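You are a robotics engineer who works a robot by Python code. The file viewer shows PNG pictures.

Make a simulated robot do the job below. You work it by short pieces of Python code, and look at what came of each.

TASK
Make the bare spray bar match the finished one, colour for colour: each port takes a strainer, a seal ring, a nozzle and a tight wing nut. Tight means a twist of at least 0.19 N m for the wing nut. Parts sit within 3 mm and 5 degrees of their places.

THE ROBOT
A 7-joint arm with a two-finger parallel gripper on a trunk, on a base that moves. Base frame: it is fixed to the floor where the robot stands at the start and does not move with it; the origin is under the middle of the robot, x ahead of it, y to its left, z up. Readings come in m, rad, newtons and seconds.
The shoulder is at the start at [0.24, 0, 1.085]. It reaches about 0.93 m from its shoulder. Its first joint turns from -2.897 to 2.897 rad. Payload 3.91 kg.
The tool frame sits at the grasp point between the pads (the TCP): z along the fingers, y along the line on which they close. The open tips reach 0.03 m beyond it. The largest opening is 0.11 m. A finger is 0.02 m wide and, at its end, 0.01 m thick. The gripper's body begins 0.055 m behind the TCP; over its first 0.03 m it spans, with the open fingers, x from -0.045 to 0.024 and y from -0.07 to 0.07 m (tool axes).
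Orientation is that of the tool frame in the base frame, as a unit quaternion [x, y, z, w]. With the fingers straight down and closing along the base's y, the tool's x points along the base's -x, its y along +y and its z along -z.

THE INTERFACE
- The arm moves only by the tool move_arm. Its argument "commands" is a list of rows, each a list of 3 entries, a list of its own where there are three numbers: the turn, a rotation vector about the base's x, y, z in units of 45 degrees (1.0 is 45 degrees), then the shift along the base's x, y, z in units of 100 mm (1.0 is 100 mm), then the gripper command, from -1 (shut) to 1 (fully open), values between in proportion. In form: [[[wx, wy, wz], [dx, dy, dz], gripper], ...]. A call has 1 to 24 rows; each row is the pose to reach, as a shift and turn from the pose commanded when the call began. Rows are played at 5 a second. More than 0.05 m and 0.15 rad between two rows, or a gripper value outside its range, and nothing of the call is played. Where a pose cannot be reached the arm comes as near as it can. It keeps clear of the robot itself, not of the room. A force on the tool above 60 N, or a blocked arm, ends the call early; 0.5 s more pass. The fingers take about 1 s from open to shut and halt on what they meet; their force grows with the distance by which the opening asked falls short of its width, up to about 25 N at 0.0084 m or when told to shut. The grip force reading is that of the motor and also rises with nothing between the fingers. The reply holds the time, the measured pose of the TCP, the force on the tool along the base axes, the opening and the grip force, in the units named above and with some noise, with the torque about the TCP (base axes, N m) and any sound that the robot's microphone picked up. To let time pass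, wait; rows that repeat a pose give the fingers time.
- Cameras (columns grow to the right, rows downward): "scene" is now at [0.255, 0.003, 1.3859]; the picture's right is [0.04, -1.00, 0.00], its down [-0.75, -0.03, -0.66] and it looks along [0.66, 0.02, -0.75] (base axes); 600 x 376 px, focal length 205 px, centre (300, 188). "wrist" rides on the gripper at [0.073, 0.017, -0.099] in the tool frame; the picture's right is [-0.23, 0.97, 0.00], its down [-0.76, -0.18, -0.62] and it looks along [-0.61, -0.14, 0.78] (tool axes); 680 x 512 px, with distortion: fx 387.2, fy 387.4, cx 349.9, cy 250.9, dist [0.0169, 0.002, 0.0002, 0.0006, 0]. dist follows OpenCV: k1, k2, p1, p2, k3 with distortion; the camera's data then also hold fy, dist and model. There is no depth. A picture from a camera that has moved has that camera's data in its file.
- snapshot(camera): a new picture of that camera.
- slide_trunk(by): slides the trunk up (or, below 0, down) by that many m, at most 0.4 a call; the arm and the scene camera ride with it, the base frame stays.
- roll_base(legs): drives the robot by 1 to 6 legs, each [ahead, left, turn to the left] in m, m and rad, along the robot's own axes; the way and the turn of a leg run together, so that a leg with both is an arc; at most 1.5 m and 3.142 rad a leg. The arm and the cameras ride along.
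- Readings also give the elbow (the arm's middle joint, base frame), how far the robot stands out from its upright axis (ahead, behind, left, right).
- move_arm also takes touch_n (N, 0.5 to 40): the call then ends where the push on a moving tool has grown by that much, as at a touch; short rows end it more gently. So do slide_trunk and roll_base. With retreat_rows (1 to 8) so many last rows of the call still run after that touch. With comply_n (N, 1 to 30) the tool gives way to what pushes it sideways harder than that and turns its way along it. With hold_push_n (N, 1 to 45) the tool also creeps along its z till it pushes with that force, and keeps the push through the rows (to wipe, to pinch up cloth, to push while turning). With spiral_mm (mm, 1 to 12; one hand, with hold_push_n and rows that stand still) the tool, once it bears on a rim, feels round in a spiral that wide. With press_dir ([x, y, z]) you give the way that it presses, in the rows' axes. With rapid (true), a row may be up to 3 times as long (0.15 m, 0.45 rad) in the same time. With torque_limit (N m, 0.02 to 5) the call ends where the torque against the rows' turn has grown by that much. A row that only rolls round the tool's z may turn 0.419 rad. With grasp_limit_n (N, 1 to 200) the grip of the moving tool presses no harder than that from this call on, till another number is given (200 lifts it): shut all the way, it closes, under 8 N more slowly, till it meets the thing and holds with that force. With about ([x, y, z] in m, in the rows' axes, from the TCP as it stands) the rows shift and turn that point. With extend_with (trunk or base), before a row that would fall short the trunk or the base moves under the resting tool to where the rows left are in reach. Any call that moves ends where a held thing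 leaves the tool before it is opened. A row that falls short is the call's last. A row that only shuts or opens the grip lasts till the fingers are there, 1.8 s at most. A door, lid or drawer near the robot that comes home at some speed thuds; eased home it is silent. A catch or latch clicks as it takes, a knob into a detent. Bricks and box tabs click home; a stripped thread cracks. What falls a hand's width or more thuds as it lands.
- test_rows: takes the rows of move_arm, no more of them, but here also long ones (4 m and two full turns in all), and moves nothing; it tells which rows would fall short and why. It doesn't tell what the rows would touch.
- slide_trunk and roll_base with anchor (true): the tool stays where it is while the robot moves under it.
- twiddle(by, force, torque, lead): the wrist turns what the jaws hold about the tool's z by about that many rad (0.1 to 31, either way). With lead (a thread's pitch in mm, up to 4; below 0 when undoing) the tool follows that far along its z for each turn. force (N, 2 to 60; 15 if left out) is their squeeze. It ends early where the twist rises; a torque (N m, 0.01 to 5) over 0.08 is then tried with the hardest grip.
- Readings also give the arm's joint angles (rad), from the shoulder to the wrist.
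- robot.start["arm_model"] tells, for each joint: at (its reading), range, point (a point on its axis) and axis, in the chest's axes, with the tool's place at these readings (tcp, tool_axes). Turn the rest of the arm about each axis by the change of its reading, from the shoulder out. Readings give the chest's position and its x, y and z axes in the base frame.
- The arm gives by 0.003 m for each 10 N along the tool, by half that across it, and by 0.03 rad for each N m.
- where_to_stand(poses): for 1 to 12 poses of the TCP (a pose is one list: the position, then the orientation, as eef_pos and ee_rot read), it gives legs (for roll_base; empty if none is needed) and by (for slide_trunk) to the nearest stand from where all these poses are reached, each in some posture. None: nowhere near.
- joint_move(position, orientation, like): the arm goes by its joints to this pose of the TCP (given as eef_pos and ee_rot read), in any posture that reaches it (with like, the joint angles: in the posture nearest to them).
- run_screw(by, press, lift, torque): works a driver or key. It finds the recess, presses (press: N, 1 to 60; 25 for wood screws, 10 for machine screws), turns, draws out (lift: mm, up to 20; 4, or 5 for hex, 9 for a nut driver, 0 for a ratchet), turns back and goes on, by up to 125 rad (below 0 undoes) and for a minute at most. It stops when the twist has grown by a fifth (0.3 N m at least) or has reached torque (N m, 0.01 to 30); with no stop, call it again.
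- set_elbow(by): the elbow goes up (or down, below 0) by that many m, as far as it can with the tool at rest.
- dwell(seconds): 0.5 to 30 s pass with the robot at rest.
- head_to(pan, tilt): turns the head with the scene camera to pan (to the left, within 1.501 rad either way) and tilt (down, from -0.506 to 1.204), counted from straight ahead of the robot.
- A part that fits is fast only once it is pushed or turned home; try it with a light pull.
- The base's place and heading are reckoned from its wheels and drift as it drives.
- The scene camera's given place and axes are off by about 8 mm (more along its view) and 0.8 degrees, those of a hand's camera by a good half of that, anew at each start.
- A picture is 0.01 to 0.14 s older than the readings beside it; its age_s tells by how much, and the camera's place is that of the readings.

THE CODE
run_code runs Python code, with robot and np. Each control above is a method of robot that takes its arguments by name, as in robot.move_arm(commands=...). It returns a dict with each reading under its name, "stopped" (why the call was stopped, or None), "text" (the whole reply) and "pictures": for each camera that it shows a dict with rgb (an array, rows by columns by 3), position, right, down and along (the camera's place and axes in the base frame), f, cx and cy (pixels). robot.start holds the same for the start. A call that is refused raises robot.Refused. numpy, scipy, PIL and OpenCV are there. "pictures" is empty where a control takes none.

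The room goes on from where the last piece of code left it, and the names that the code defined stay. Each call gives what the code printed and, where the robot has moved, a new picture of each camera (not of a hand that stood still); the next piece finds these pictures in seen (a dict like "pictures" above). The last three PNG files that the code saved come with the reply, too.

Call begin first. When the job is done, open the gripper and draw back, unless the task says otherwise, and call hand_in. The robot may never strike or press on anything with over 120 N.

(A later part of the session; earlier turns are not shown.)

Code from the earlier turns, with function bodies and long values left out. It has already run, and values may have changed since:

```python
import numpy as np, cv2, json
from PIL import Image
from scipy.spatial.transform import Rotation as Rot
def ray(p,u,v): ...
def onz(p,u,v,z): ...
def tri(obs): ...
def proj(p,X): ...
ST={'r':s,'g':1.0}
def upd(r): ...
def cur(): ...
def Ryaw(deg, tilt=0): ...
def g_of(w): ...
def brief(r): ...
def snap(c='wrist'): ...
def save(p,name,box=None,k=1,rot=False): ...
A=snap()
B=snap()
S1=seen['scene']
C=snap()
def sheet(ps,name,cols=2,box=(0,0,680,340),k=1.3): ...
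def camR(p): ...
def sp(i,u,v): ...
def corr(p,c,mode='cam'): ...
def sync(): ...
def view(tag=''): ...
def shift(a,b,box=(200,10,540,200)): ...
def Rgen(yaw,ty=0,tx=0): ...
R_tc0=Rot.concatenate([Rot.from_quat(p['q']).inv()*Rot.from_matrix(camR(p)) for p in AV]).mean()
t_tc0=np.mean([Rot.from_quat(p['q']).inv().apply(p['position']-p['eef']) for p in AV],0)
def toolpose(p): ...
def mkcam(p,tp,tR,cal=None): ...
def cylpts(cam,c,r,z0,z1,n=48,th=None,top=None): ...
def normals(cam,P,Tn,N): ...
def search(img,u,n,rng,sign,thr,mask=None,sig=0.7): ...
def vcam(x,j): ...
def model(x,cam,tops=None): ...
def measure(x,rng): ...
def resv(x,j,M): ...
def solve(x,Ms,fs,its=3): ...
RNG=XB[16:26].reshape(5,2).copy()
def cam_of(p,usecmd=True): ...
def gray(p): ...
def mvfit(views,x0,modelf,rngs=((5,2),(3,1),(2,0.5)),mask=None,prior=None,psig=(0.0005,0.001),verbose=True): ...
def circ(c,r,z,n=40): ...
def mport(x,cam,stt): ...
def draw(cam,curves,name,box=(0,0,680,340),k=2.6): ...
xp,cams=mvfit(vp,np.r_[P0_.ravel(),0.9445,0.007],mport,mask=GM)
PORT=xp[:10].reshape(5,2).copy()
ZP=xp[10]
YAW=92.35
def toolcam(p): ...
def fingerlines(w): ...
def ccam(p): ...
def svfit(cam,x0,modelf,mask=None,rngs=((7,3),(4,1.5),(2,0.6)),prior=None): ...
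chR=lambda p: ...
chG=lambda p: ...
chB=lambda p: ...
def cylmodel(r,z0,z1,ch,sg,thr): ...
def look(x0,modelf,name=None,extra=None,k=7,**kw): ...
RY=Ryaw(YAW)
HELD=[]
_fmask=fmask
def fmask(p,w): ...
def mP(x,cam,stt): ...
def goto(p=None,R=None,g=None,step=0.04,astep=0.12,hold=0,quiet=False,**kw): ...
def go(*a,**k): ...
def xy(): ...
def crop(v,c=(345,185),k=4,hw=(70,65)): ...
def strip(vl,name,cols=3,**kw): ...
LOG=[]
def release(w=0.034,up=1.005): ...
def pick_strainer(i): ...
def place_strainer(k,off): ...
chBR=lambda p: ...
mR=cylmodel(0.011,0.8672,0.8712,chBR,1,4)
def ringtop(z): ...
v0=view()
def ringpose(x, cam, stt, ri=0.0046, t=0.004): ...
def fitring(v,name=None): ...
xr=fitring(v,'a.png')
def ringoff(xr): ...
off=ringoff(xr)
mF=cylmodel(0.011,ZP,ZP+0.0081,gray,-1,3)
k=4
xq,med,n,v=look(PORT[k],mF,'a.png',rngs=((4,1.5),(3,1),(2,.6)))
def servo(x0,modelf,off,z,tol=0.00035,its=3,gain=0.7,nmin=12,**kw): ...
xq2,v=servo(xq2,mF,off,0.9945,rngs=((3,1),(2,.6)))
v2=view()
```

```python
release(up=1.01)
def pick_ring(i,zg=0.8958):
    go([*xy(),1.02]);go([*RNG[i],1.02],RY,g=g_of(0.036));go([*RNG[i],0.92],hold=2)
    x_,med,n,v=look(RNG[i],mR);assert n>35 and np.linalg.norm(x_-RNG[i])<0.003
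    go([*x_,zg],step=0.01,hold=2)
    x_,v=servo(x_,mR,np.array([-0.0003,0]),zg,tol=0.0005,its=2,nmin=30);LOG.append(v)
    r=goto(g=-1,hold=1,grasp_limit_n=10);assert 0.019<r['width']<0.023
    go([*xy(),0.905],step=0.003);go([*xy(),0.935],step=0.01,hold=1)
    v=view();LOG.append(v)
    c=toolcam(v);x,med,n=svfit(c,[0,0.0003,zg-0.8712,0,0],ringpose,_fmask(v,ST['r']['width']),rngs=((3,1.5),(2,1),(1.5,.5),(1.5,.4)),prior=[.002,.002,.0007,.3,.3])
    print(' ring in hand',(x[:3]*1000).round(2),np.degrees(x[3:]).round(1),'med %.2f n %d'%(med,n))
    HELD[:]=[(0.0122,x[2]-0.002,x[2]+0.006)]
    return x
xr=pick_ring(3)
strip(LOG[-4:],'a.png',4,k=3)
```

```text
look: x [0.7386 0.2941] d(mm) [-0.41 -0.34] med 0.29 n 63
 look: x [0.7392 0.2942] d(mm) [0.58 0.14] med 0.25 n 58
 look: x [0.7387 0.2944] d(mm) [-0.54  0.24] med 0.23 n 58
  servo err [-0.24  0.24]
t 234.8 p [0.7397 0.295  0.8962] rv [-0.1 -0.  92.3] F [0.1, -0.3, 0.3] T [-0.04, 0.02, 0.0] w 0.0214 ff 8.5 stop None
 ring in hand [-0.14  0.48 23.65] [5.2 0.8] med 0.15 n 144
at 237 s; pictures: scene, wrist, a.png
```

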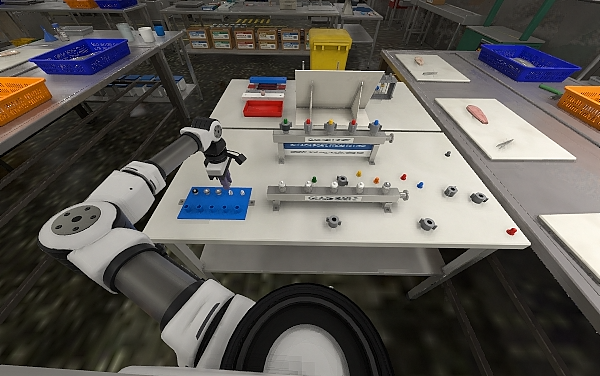

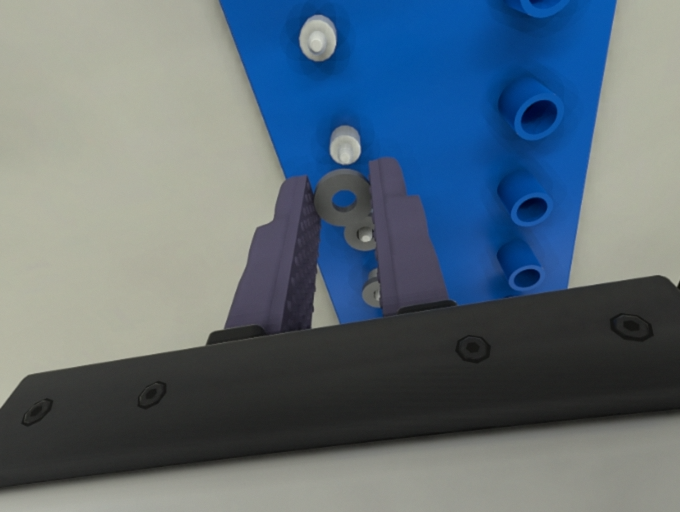

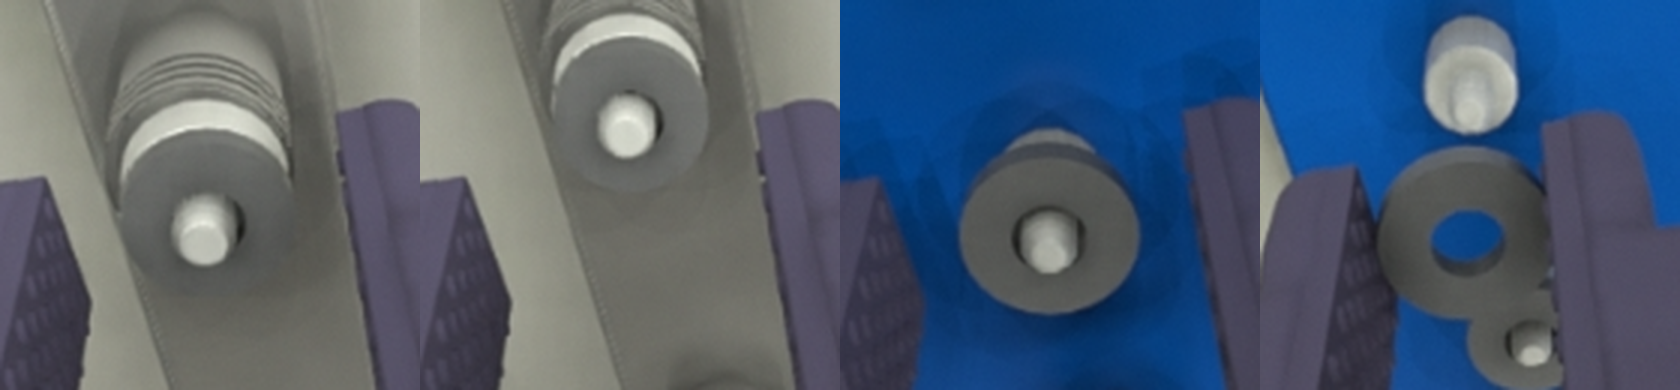

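```python
def place_ring(k,xr):
    off=ringoff(xr)
    go([*xy(),1.02]);go([*(PORT[k]-off),1.02]);go([*(PORT[k]-off),1.012],hold=2)
    xq,med,n,v=look(PORT[k],mF,rngs=((5,1.5),(3,1),(2,.6)));assert n>22 and np.linalg.norm(xq-PORT[k])<0.003
    go([*(0.5*(xq+PORT[k])-off),0.9945],hold=2,step=0.007)
    xq2,v=servo(xq,mF,off,0.9945,tol=0.0005,its=3,gain=0.6,rngs=((4,1.5),(3,1),(2,.6)));LOG.append(v)
    r=goto([*xy(),0.9836],step=0.0015,touch_n=2.5,hold=2);LOG.append(view())
    assert r['eef_pos'][2]<0.9858,'not seated'
    release(up=1.01)
place_ring(3,xr)
xr=pick_ring(2);place_ring(2,xr)
strip(LOG[-10:],'a.png',5,k=2)
```

```text
look: x [ 0.728  -0.1813] d(mm) [-0.62  0.31] med 0.13 n 41
 look: x [ 0.7277 -0.1811] d(mm) [-0.7   0.39] med 0.03 n 29
 look: x [ 0.7274 -0.1811] d(mm) [-0.76  0.15] med 0.06 n 29
 look: x [ 0.7271 -0.1811] d(mm) [-0.77  0.14] med 0.06 n 29
 look: x [ 0.7268 -0.1811] d(mm) [-0.76  0.15] med 0.06 n 29
  servo err [-0.5   0.05]
t 247.2 p [ 0.7275 -0.1815  0.9837] rv [ 0.1 -0.1 92.3] F [-0.1, -0.1, 0.6] T [-0.01, -0.03, 0.0] w 0.0214 ff 8.9 stop touch
 look: x [0.7365 0.3398] d(mm) [-0.74  0.45] med 0.29 n 63
 look: x [0.7367 0.3397] d(mm) [ 0.21 -0.08] med 0.23 n 58
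 look: x [0.7371 0.3397] d(mm) [ 0.28 -0.1 ] med 0.23 n 56
 look: x [0.7364 0.3394] d(mm) [-0.83 -0.27] med 0.23 n 56
  servo err [-0.53 -0.27]
t 258.2 p [0.7381 0.3395 0.8962] rv [-0.1 -0.1 92.4] F [-0.3, 0.0, 0.7] T [0.02, -0.01, 0.0] w 0.0214 ff 9.1 stop None
 ring in hand [ 0.16  0.59 23.33] [9.7 0.6] med 0.19 n 142
 look: x [ 0.7246 -0.0901] d(mm) [-0.23  1.28] med 0.08 n 39
 look: x [ 0.7242 -0.0903] d(mm) [-0.55  0.34] med 0.05 n 29
 look: x [ 0.7239 -0.0902] d(mm) [-0.66  0.13] med 0.05 n 29
 look: x [ 0.7237 -0.0904] d(mm) [-0.57 -0.3 ] med 0.06 n 30
  servo err [-0.4  -0.11]
t 269.8 p [ 0.7251 -0.0905  0.985 ] rv [-0.1 -0.1 92.3] F [0.2, -0.4, -0.3] T [0.0, 0.02, -0.01] w 0.0214 ff 9.1 stop None
at 272 s; pictures: scene, wrist, a.png
```

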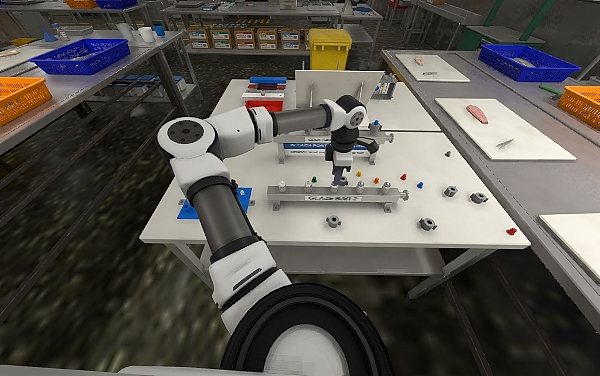

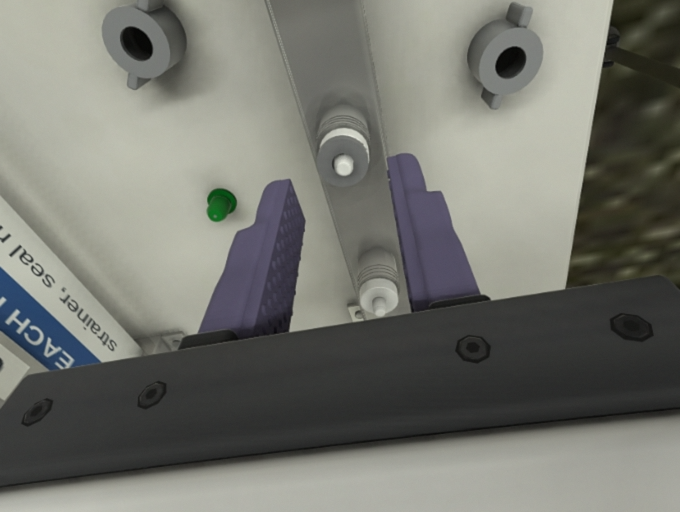

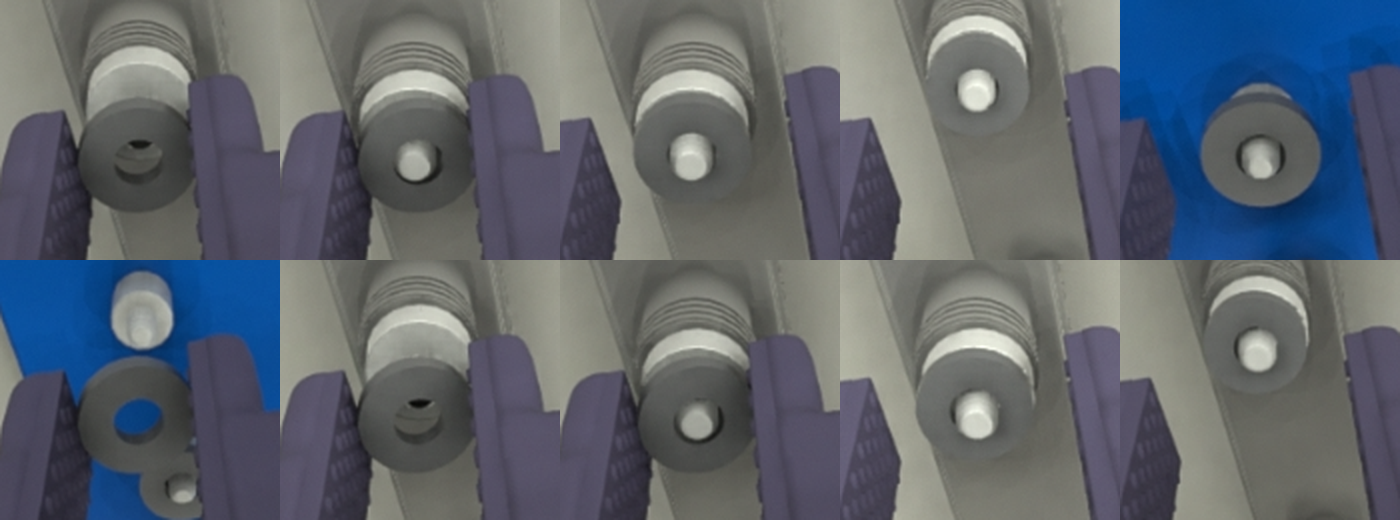

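```python
xr=pick_ring(1);place_ring(1,xr)
xr=pick_ring(0)
strip(LOG[-8:],'a.png',4,k=3)
```

```text
look: x [0.7354 0.3846] d(mm) [0.05 0.22] med 0.31 n 62
 look: x [0.7355 0.3843] d(mm) [ 0.09 -0.23] med 0.21 n 56
  servo err [ 0.39 -0.23]
t 279.1 p [0.7353 0.3853 0.8954] rv [-0.  -0.  92.4] F [0.2, 0.2, -0.5] T [0.01, 0.03, 0.0] w 0.0213 ff 9.3 stop None
 ring in hand [ 0.35  0.12 23.62] [-5.8  0.6] med 0.13 n 142
 look: x [ 0.7213 -0.0002] d(mm) [-0.01  1.05] med 0.09 n 39
 look: x [ 0.721  -0.0006] d(mm) [-0.45 -0.11] med 0.06 n 29
  servo err [-0.1   0.28]
t 288.6 p [ 0.7222 -0.0009  0.9838] rv [-0.  -0.1 92.3] F [-0.4, 0.6, 0.7] T [0.0, 0.05, -0.02] w 0.0213 ff 9.1 stop None
 look: x [0.7324 0.43  ] d(mm) [-0.93  1.05] med 0.38 n 41
 look: x [0.7327 0.4296] d(mm) [ 0.27 -0.38] med 0.30 n 37
 look: x [0.7331 0.4293] d(mm) [ 0.29 -0.42] med 0.28 n 38
 look: x [0.7328 0.4294] d(mm) [-0.37 -0.  ] med 0.28 n 39
  servo err [-0.07 -0.  ]
t 299.0 p [0.7342 0.4292 0.895 ] rv [-0.  -0.1 92.3] F [0.6, -0.7, -0.6] T [-0.01, 0.02, 0.01] w 0.0212 ff 8.7 stop None
 ring in hand [-1.09  0.08 25.42] [-0.5 -2.1] med 0.25 n 120
at 301 s; pictures: scene, wrist, a.png
```

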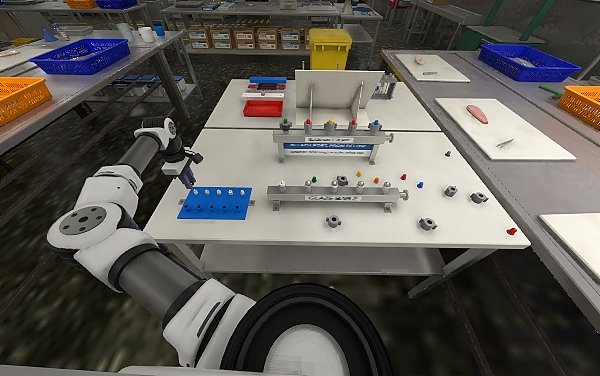

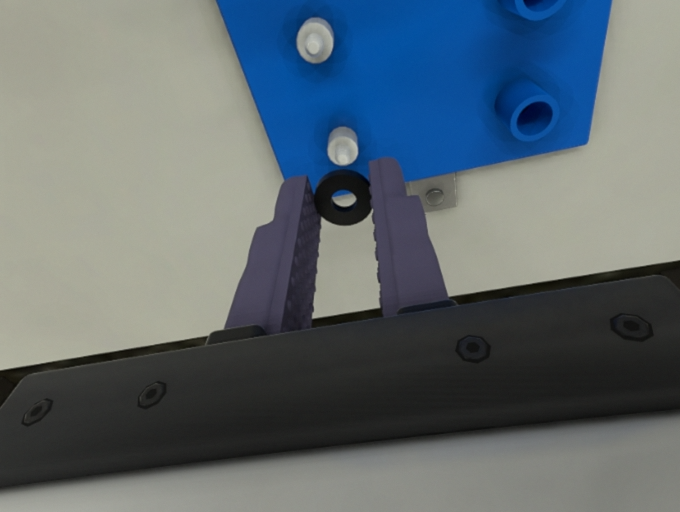

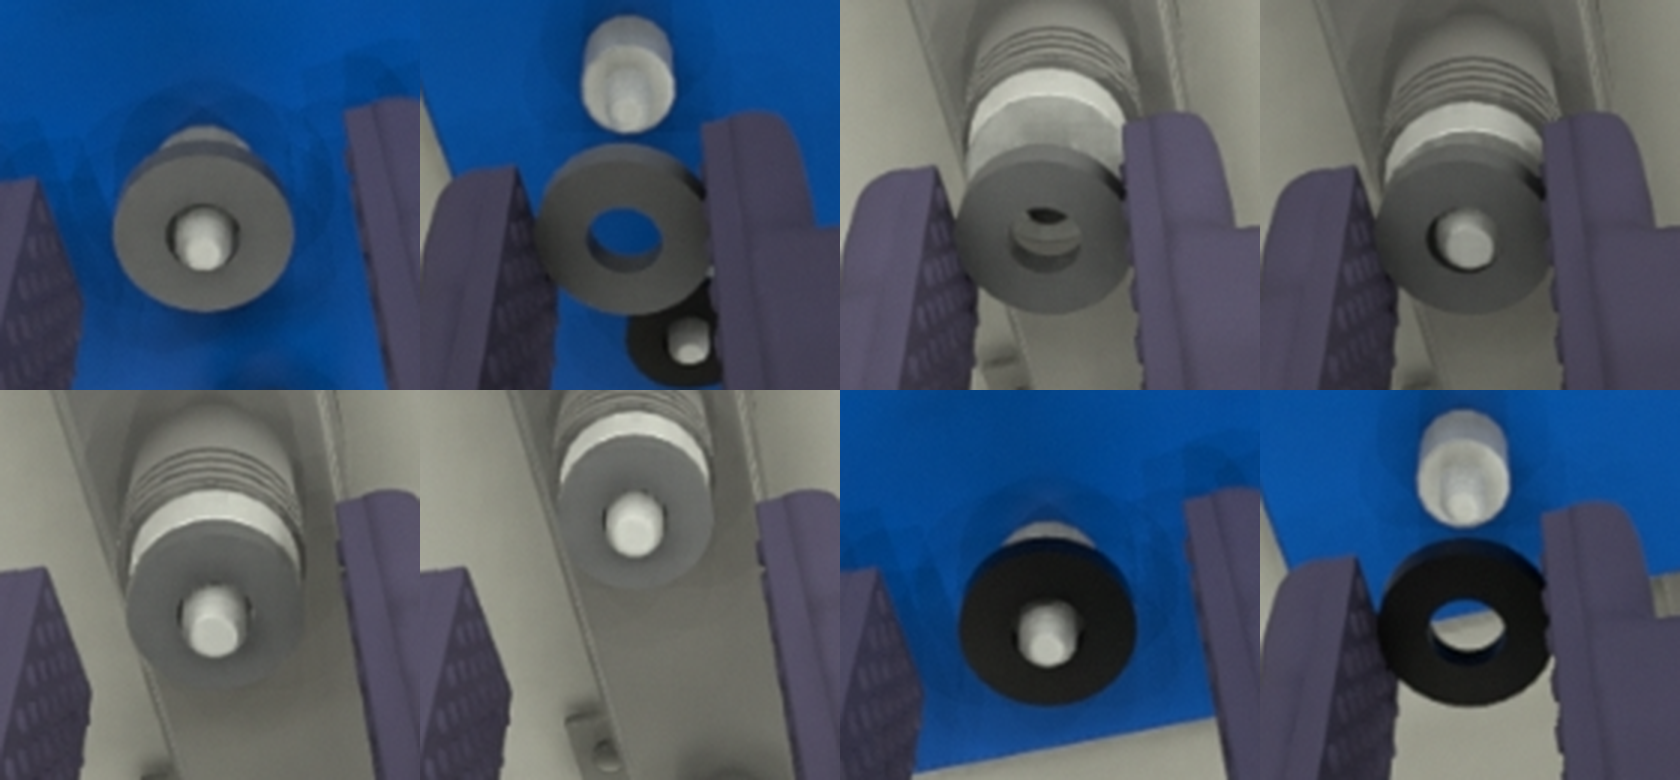

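```python
v=LOG[-1];c=toolcam(v)
def ringpose2(x,cam,stt):
    m,s_=ringpose(x,cam,stt);return [(*a[:3],gray,0,3) for j,a in enumerate(m) if j!=2],s_
xr,med,n=svfit(c,[0,0.0003,0.0241,0,0],ringpose2,_fmask(v,0.0212),rngs=((3,1.5),(2,1),(1.5,.5)),prior=[.002,.002,.0001,.3,.1])
print(xr*1000,med,n)
place_ring(0,xr)
strip(LOG[-4:],'a.png',4,k=3)
```

```text
[ -0.3628   0.2347  24.1508 -28.7682 -23.4219] 0.307031083175584 123
 look: x [0.7169 0.0901] d(mm) [-0.62  2.14] med 0.05 n 37
 look: x [0.7168 0.0901] d(mm) [-0.56  1.23] med 0.06 n 27
 look: x [0.7167 0.0894] d(mm) [-0.56  0.08] med 0.06 n 29
  servo err [-0.24 -0.32]
t 309.2 p [0.7178 0.0905 0.984 ] rv [-0.  -0.1 92.3] F [0.5, 0.7, 1.2] T [0.03, 0.0, 0.0] w 0.0212 ff 9.1 stop None
at 311 s; pictures: scene, wrist, a.png
```

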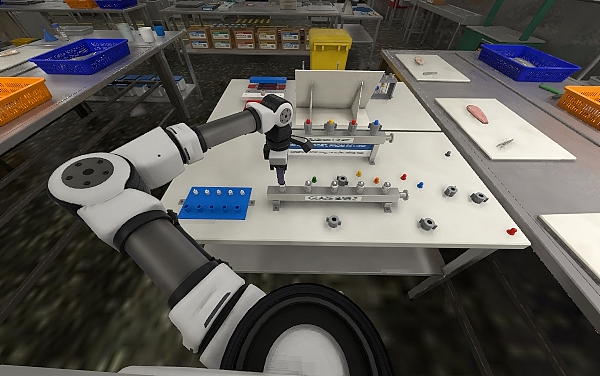

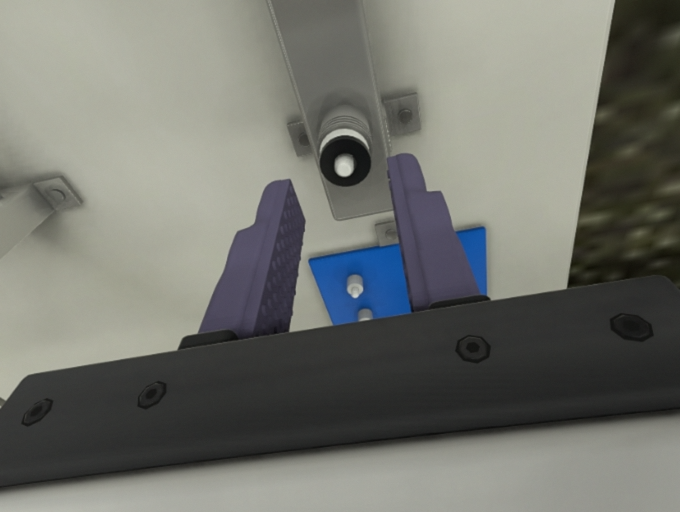

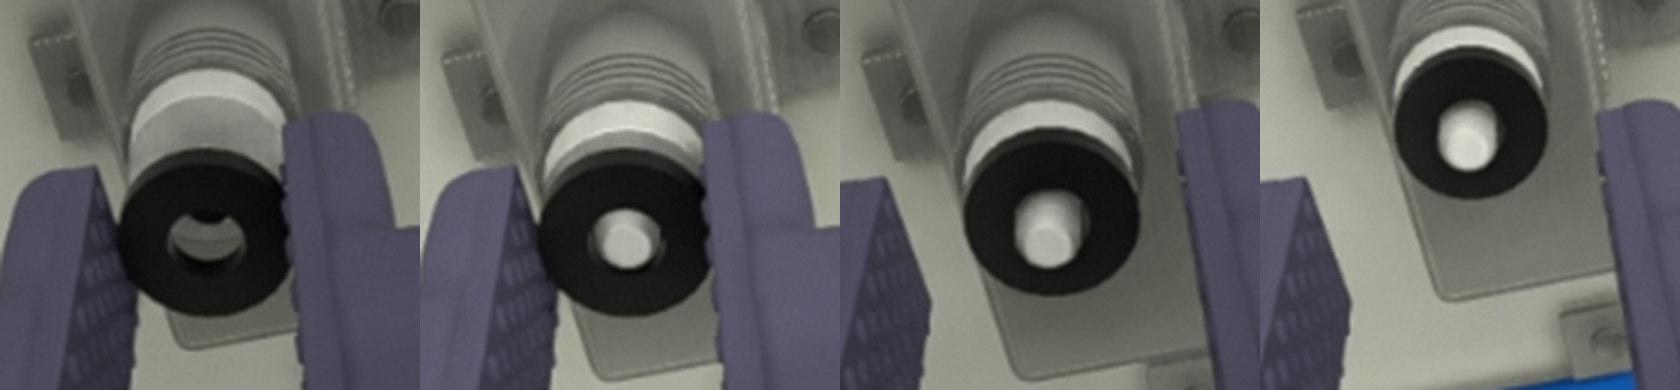

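```python
def camonly(p):
    R=Rot.from_matrix(camR(p))*R_tc0.inv();return mkcam(p,np.array(p['position'])-R.apply(t_tc0),R)
cA,cB_,cC=camonly(A),camonly(B),camonly(C)
def un(u,v): return (680-u/2.5-0.5,380-v/2.5-0.5)
ZT=0.850
for n_,c,u,v_,z in [('green',cB_,622,686,0.853),('yellow',cB_,987,507,0.853),('orange',cB_,1138,545,.853),('red1',cA,731,319,.853),('blue',cA,852,361,.853),('red2',cA,1531,627,.853),('black',cB_,1529,167,.853),
   ('nutA',cB_,870,617,.885),('nutB',cA,869,754,.885),('nutC',cA,1078,341,.885),('table corner',cA,1692,695,.85)]:
    print(n_,onz(c,*un(u,v_),z))
print('nutA',tri([(cams[4],*sp(4,392,303)),(cams[3],*sp(3,1473,737)),(cams[1],*sp(1,1044,36)),(cams[2],*sp(2,291,725))]))
print('nutE',tri([(cams[7],*sp(7,1330,703)),(cams[1],*sp(1,1510,38)),(cams[2],*sp(2,630,723))]))
print('ref blue tip',tri([(cC,*un(1131,421)),(S1,250+792/6,80+143/6)]))
print('ref green tip',tri([(cC,*un(253,636)),(S1,250+208/6,80+132/6)]))
print('ref foot',onz(cC,*un(1153,699),0.853),onz(cB_,*un(1058,358),0.853))
for n_,u,v_,z in [('nutD',250+1465/6,80+617/6,.885),('nutC',250+1283/6,80+577/6,.885),('steel edge',250+1750/6,80+790/6,.85),('steel edge2',585,290,.85),('tbl fl',127,226,.85),('tbl fr',551,232,.85),('leg',417,292,0)]:
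    print(n_,onz(S1,u,v_,z))
```

```text
green [ 0.8322 -0.0273  0.853 ]
yellow [ 0.88   -0.2171  0.853 ]
orange [ 0.8432 -0.283   0.853 ]
red1 [ 0.8698 -0.4014  0.853 ]
blue [ 0.8286 -0.4565  0.853 ]
red2 [ 0.6322 -0.6958  0.853 ]
black [ 1.0397 -0.6539  0.853 ]
nutA [ 0.8253 -0.1398  0.885 ]
nutB [ 0.6376 -0.4143  0.885 ]
nutC [ 0.7926 -0.5569  0.885 ]
table corner [ 0.5953 -0.7405  0.85  ]
nutA (array([ 0.8271, -0.141 ,  0.877 ]), [np.float64(0.00024237598828619918), np.float64(0.00018978733886470067), np.float64(0.000411259608587895), np.float64(8.967890438215452e-05)])
nutE (array([ 0.6307, -0.0946,  0.8757]), [np.float64(0.00018976422730304982), np.float64(0.0003240237564066805), np.float64(0.0001830637058507448)])
ref blue tip (array([ 1.0249, -0.2822,  1.0069]), [np.float64(0.001793270385141343), np.float64(0.001793270385141206)])
ref green tip (array([0.9728, 0.0899, 1.0401]), [np.float64(0.00875118559197116), np.float64(0.00875118559197146)])
ref foot [ 0.9627 -0.2874  0.853 ] [ 0.9609 -0.288   0.853 ]
nutD [ 0.7388 -0.6248  0.885 ]
nutC [ 0.7668 -0.5394  0.885 ]
steel edge [ 0.6517 -0.7457  0.85  ]
steel edge2 [ 0.4205 -0.6812  0.85  ]
tbl fl [0.5549 0.5307 0.85  ]
tbl fr [ 0.579  -0.7199  0.85  ]
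leg [ 0.6343 -0.7117  0.    ]
at 311 s; pictures: none, as the robot has not moved
```

```python
go([*xy(),1.08]);go([0.66,0.05,1.10])
r=upd(robot.head_to(pan=-1.2,tilt=1.0));p=snap('scene');save(p,'a.png',None,2.5)
im=Image.open('a.png');a=np.array(im)
for P in [np.c_[np.linspace(-0.3,0.45,40),np.full(40,y),np.full(40,z)] for y,z in((-0.60,0),(-0.60,0.85))]:
    for u in proj(p,P): cv2.circle(a,(int(u[0]*2.5),int(u[1]*2.5)),3,(255,0,255),-1)
Image.fromarray(a).save('a.png')
```

```text
at 315 s; pictures: scene, wrist, a.png
```

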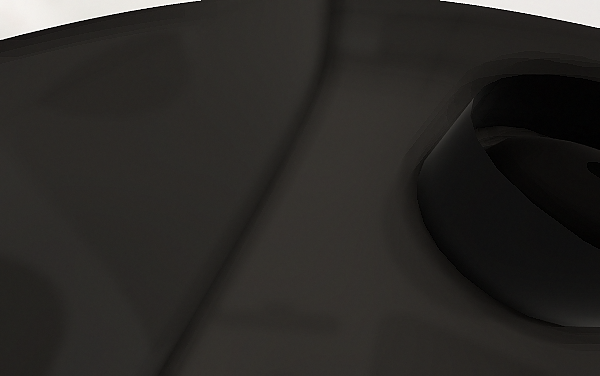

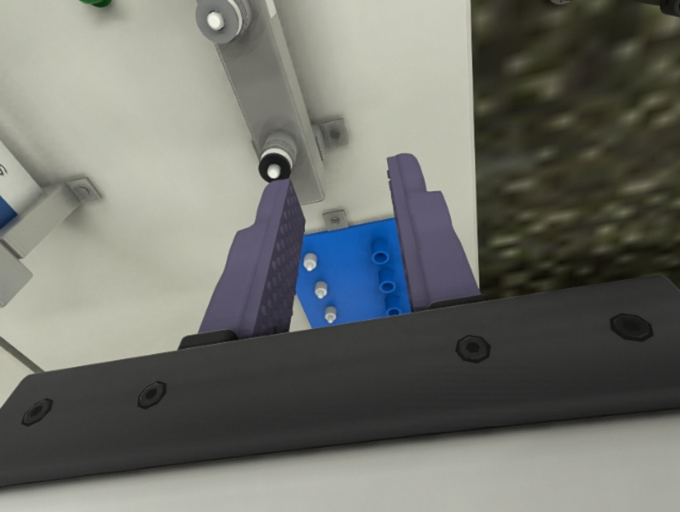

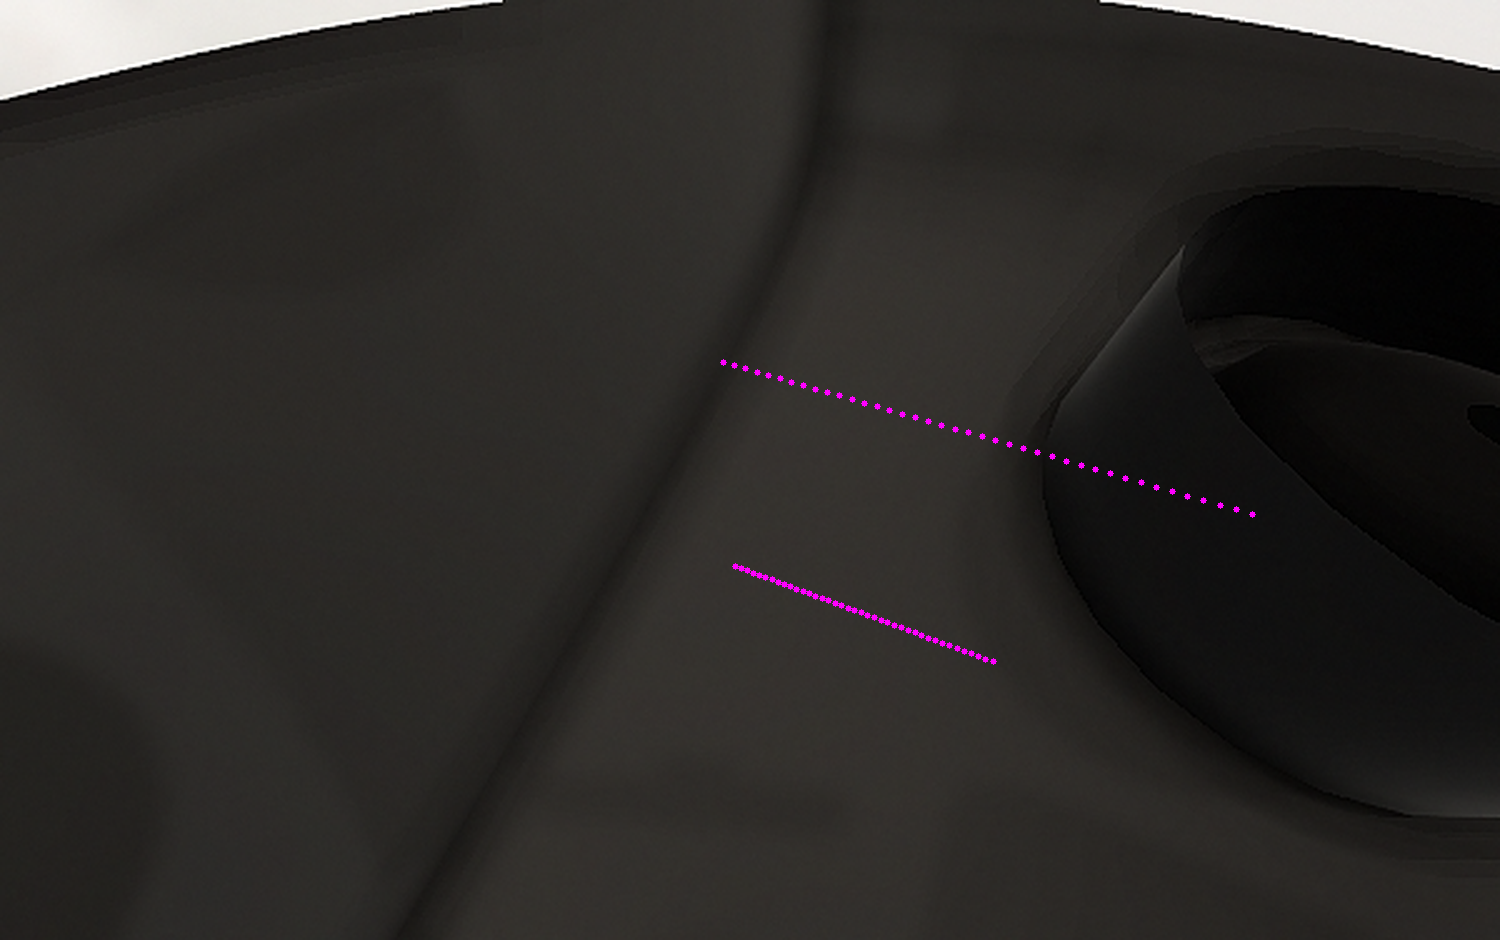

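```python
print(r['text'])
r=upd(robot.head_to(pan=-0.7,tilt=0.8));p=snap('scene');save(p,'a.png',None,2.5)
a=np.array(Image.open('a.png'))
for P in [np.c_[np.linspace(-0.1,0.45,40),np.full(40,y),np.full(40,z)] for y,z in((-0.60,0),(-0.60,0.85))]:
    for u in proj(p,P): cv2.circle(a,(int(u[0]*2.5),int(u[1]*2.5)),3,(255,0,255),-1)
Image.fromarray(a).save('a.png')
```

```text
time_s: 314.9
eef_pos: [0.6602, 0.0502, 1.1002]
ee_rot: [0.72, -0.694, 0.0, -0.001]
contact_force: [0.3, -0.3, -1.0]
torque: [-0.02, 0.0, 0.02]
width: 0.0344
finger_force: 0.0
joint angles: [-1.187, 1.925, 1.386, 1.998, 1.175, 1.583, 0.684]
elbow: [0.4008, 0.2989, 1.285]
trunk travel left (down, up): [-0.672, 0.011]
robot x, y, heading: [0.0009, 0.004, -0.001]
stands out: [0.717, 0.34, 0.373, 0.34]
chest position: [0.1394, 0.0005, 1.1561]
chest axes: [[1.0, 0.0, 0.0], [0.0, 1.0, 0.0], [0.0, 0.0, 1.0]]
head pan, tilt: [-1.199, 1.0]
at 316 s; pictures: scene, wrist, a.png
```

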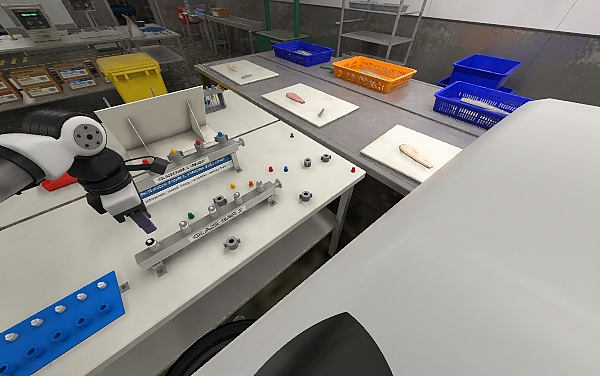

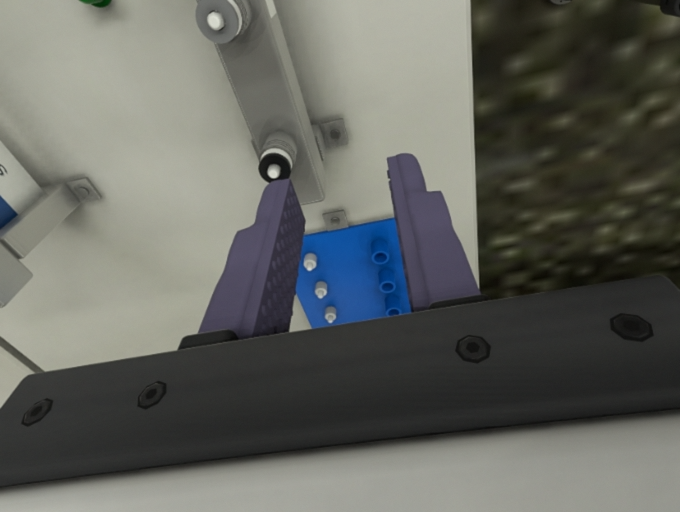

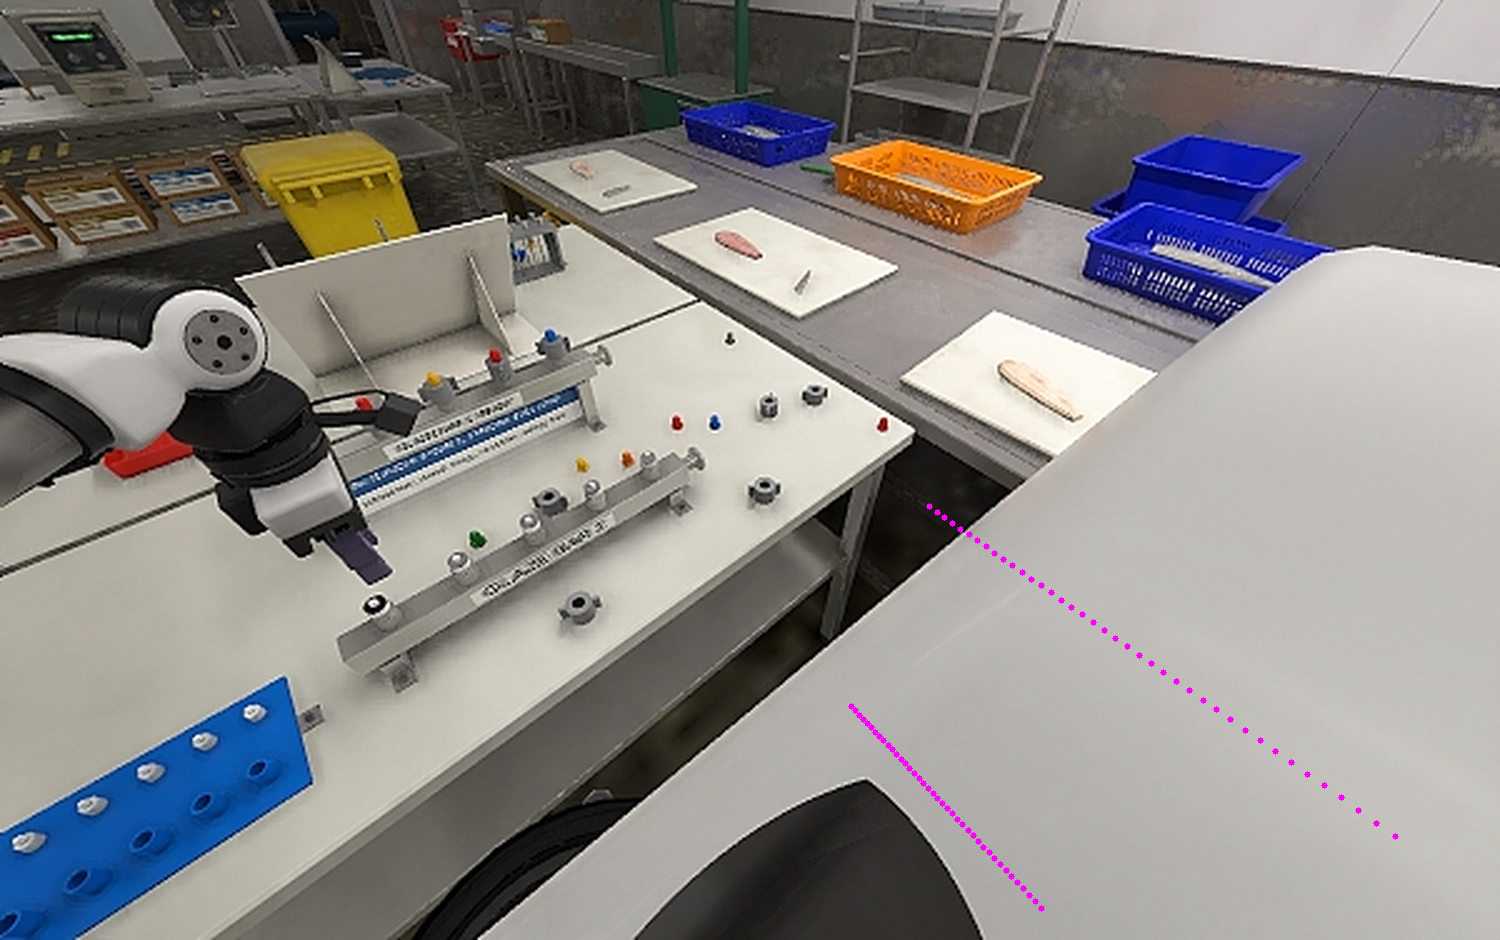

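```python
r=upd(robot.head_to(pan=0.0,tilt=0.85))
r=upd(robot.roll_base(legs=[[0.05,-0.22,0]]));print(r['text'])
sync()
```

```text
time_s: 319.9
eef_pos: [0.7133, -0.1709, 1.099]
ee_rot: [0.72, -0.694, -0.001, -0.002]
contact_force: [-0.1, 0.3, -0.6]
torque: [0.01, -0.01, 0.03]
width: 0.0344
finger_force: 0.0
joint angles: [-1.187, 1.925, 1.386, 1.998, 1.175, 1.583, 0.684]
elbow: [0.4509, 0.0762, 1.2872]
trunk travel left (down, up): [-0.671, 0.012]
robot x, y, heading: [0.0518, -0.2179, 0.002]
stands out: [0.718, 0.34, 0.372, 0.34]
chest position: [0.192, -0.2194, 1.1562]
chest axes: [[1.0, -0.0022, -0.0004], [0.0022, 1.0, 0.001], [0.0003, -0.001, 1.0]]
head pan, tilt: [-0.002, 0.852]
at 320 s; pictures: scene, wrist
```

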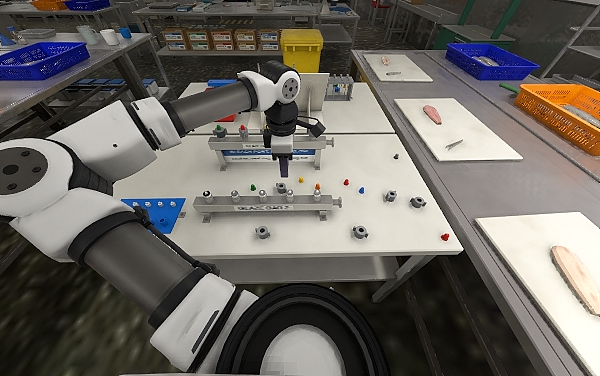

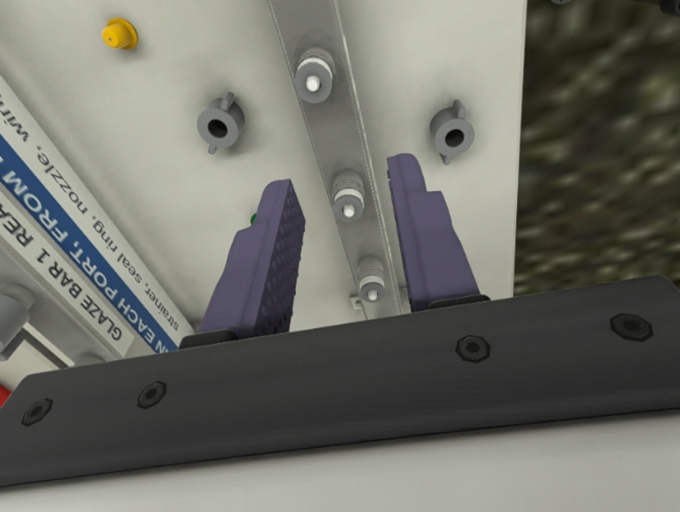

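```python
vq=[]
go(g=1)
for (x_,y_,z_,yaw) in [(0.725,-0.26,1.04,YAW),(0.72,-0.12,1.04,YAW),(0.72,0.05,1.04,YAW),(0.73,0.02,1.04,12),(0.73,-0.19,1.04,12),(0.80,-0.17,1.04,12),(0.82,-0.16,1.02,YAW),(0.83,-0.04,1.0,YAW),(0.80,-0.04,1.04,12)]:
    r=goto([x_,y_,z_],Ryaw(yaw),hold=3);print(r['joint angles'])
    vq.append(view('p2'))
sheet(vq[:4],'a.png');sheet(vq[5:9],'b.png')
```

```text
t 322.1 p [ 0.7228 -0.2584  1.0407] rv [ 0.1 -0.3 92.1] F [0.1, 0.4, -1.3] T [0.02, 0.01, -0.03] w 0.1099 ff 0.0 stop None
[-0.951, 1.894, 1.529, 2.019, 1.262, 1.471, 0.471]
t 324.4 p [ 0.7196 -0.1202  1.0389] rv [-0.  -0.1 92.1] F [0.4, -1.3, -0.4] T [0.0, -0.02, 0.0] w 0.1099 ff 0.1 stop None
[-1.258, 1.852, 1.508, 2.004, 1.293, 1.51, 0.787]
t 326.1 p [0.7192 0.0512 1.0424] rv [-0.1 -0.  92.4] F [0.3, -0.6, 0.4] T [0.01, -0.01, 0.02] w 0.1099 ff 0.1 stop None
[-1.461, 1.799, 1.529, 1.758, 1.337, 1.569, 1.223]
t 329.2 p [0.7295 0.0211 1.041 ] rv [-0.1  0.1 11.9] F [0.4, -0.4, 0.8] T [-0.01, 0.03, -0.01] w 0.1099 ff 0.1 stop None
[-1.408, 1.721, 1.461, 1.784, 1.4, 1.646, 2.538]
t 331.3 p [ 0.7297 -0.188   1.041 ] rv [-0.1  0.1 12. ] F [-0.7, -0.4, 0.0] T [-0.03, -0.06, 0.0] w 0.1099 ff 0.1 stop None
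[-1.096, 1.77, 1.454, 2.002, 1.34, 1.59, 2.007]
t 332.4 p [ 0.7994 -0.1688  1.0414] rv [-0.1  0.1 12. ] F [0.1, 0.8, -0.2] T [-0.01, 0.02, -0.01] w 0.1099 ff 0.0 stop None
[-0.988, 1.758, 1.497, 1.742, 1.372, 1.609, 2.162]
t 335.6 p [ 0.8187 -0.1602  1.0194] rv [-0.   0.3 92.3] F [-0.6, 0.1, -0.3] T [-0.02, 0.0, 0.0] w 0.1099 ff 0.1 stop None
[-0.956, 1.808, 1.611, 1.669, 1.335, 1.508, 0.829]
t 337.1 p [ 0.8289 -0.0396  1.0002] rv [ 0.1  0.3 92.3] F [-0.7, 0.1, 1.3] T [0.03, 0.01, -0.02] w 0.1099 ff 0.1 stop None
[-1.087, 1.761, 1.644, 1.525, 1.374, 1.508, 1.107]
t 340.2 p [ 0.7988 -0.0385  1.0397] rv [ 0.   0.1 11.9] F [-0.8, -0.6, -0.2] T [-0.01, 0.02, -0.01] w 0.1099 ff 0.1 stop None
[-1.168, 1.752, 1.515, 1.625, 1.384, 1.618, 2.463]
at 340 s; pictures: scene, wrist, a.png, b.png
```

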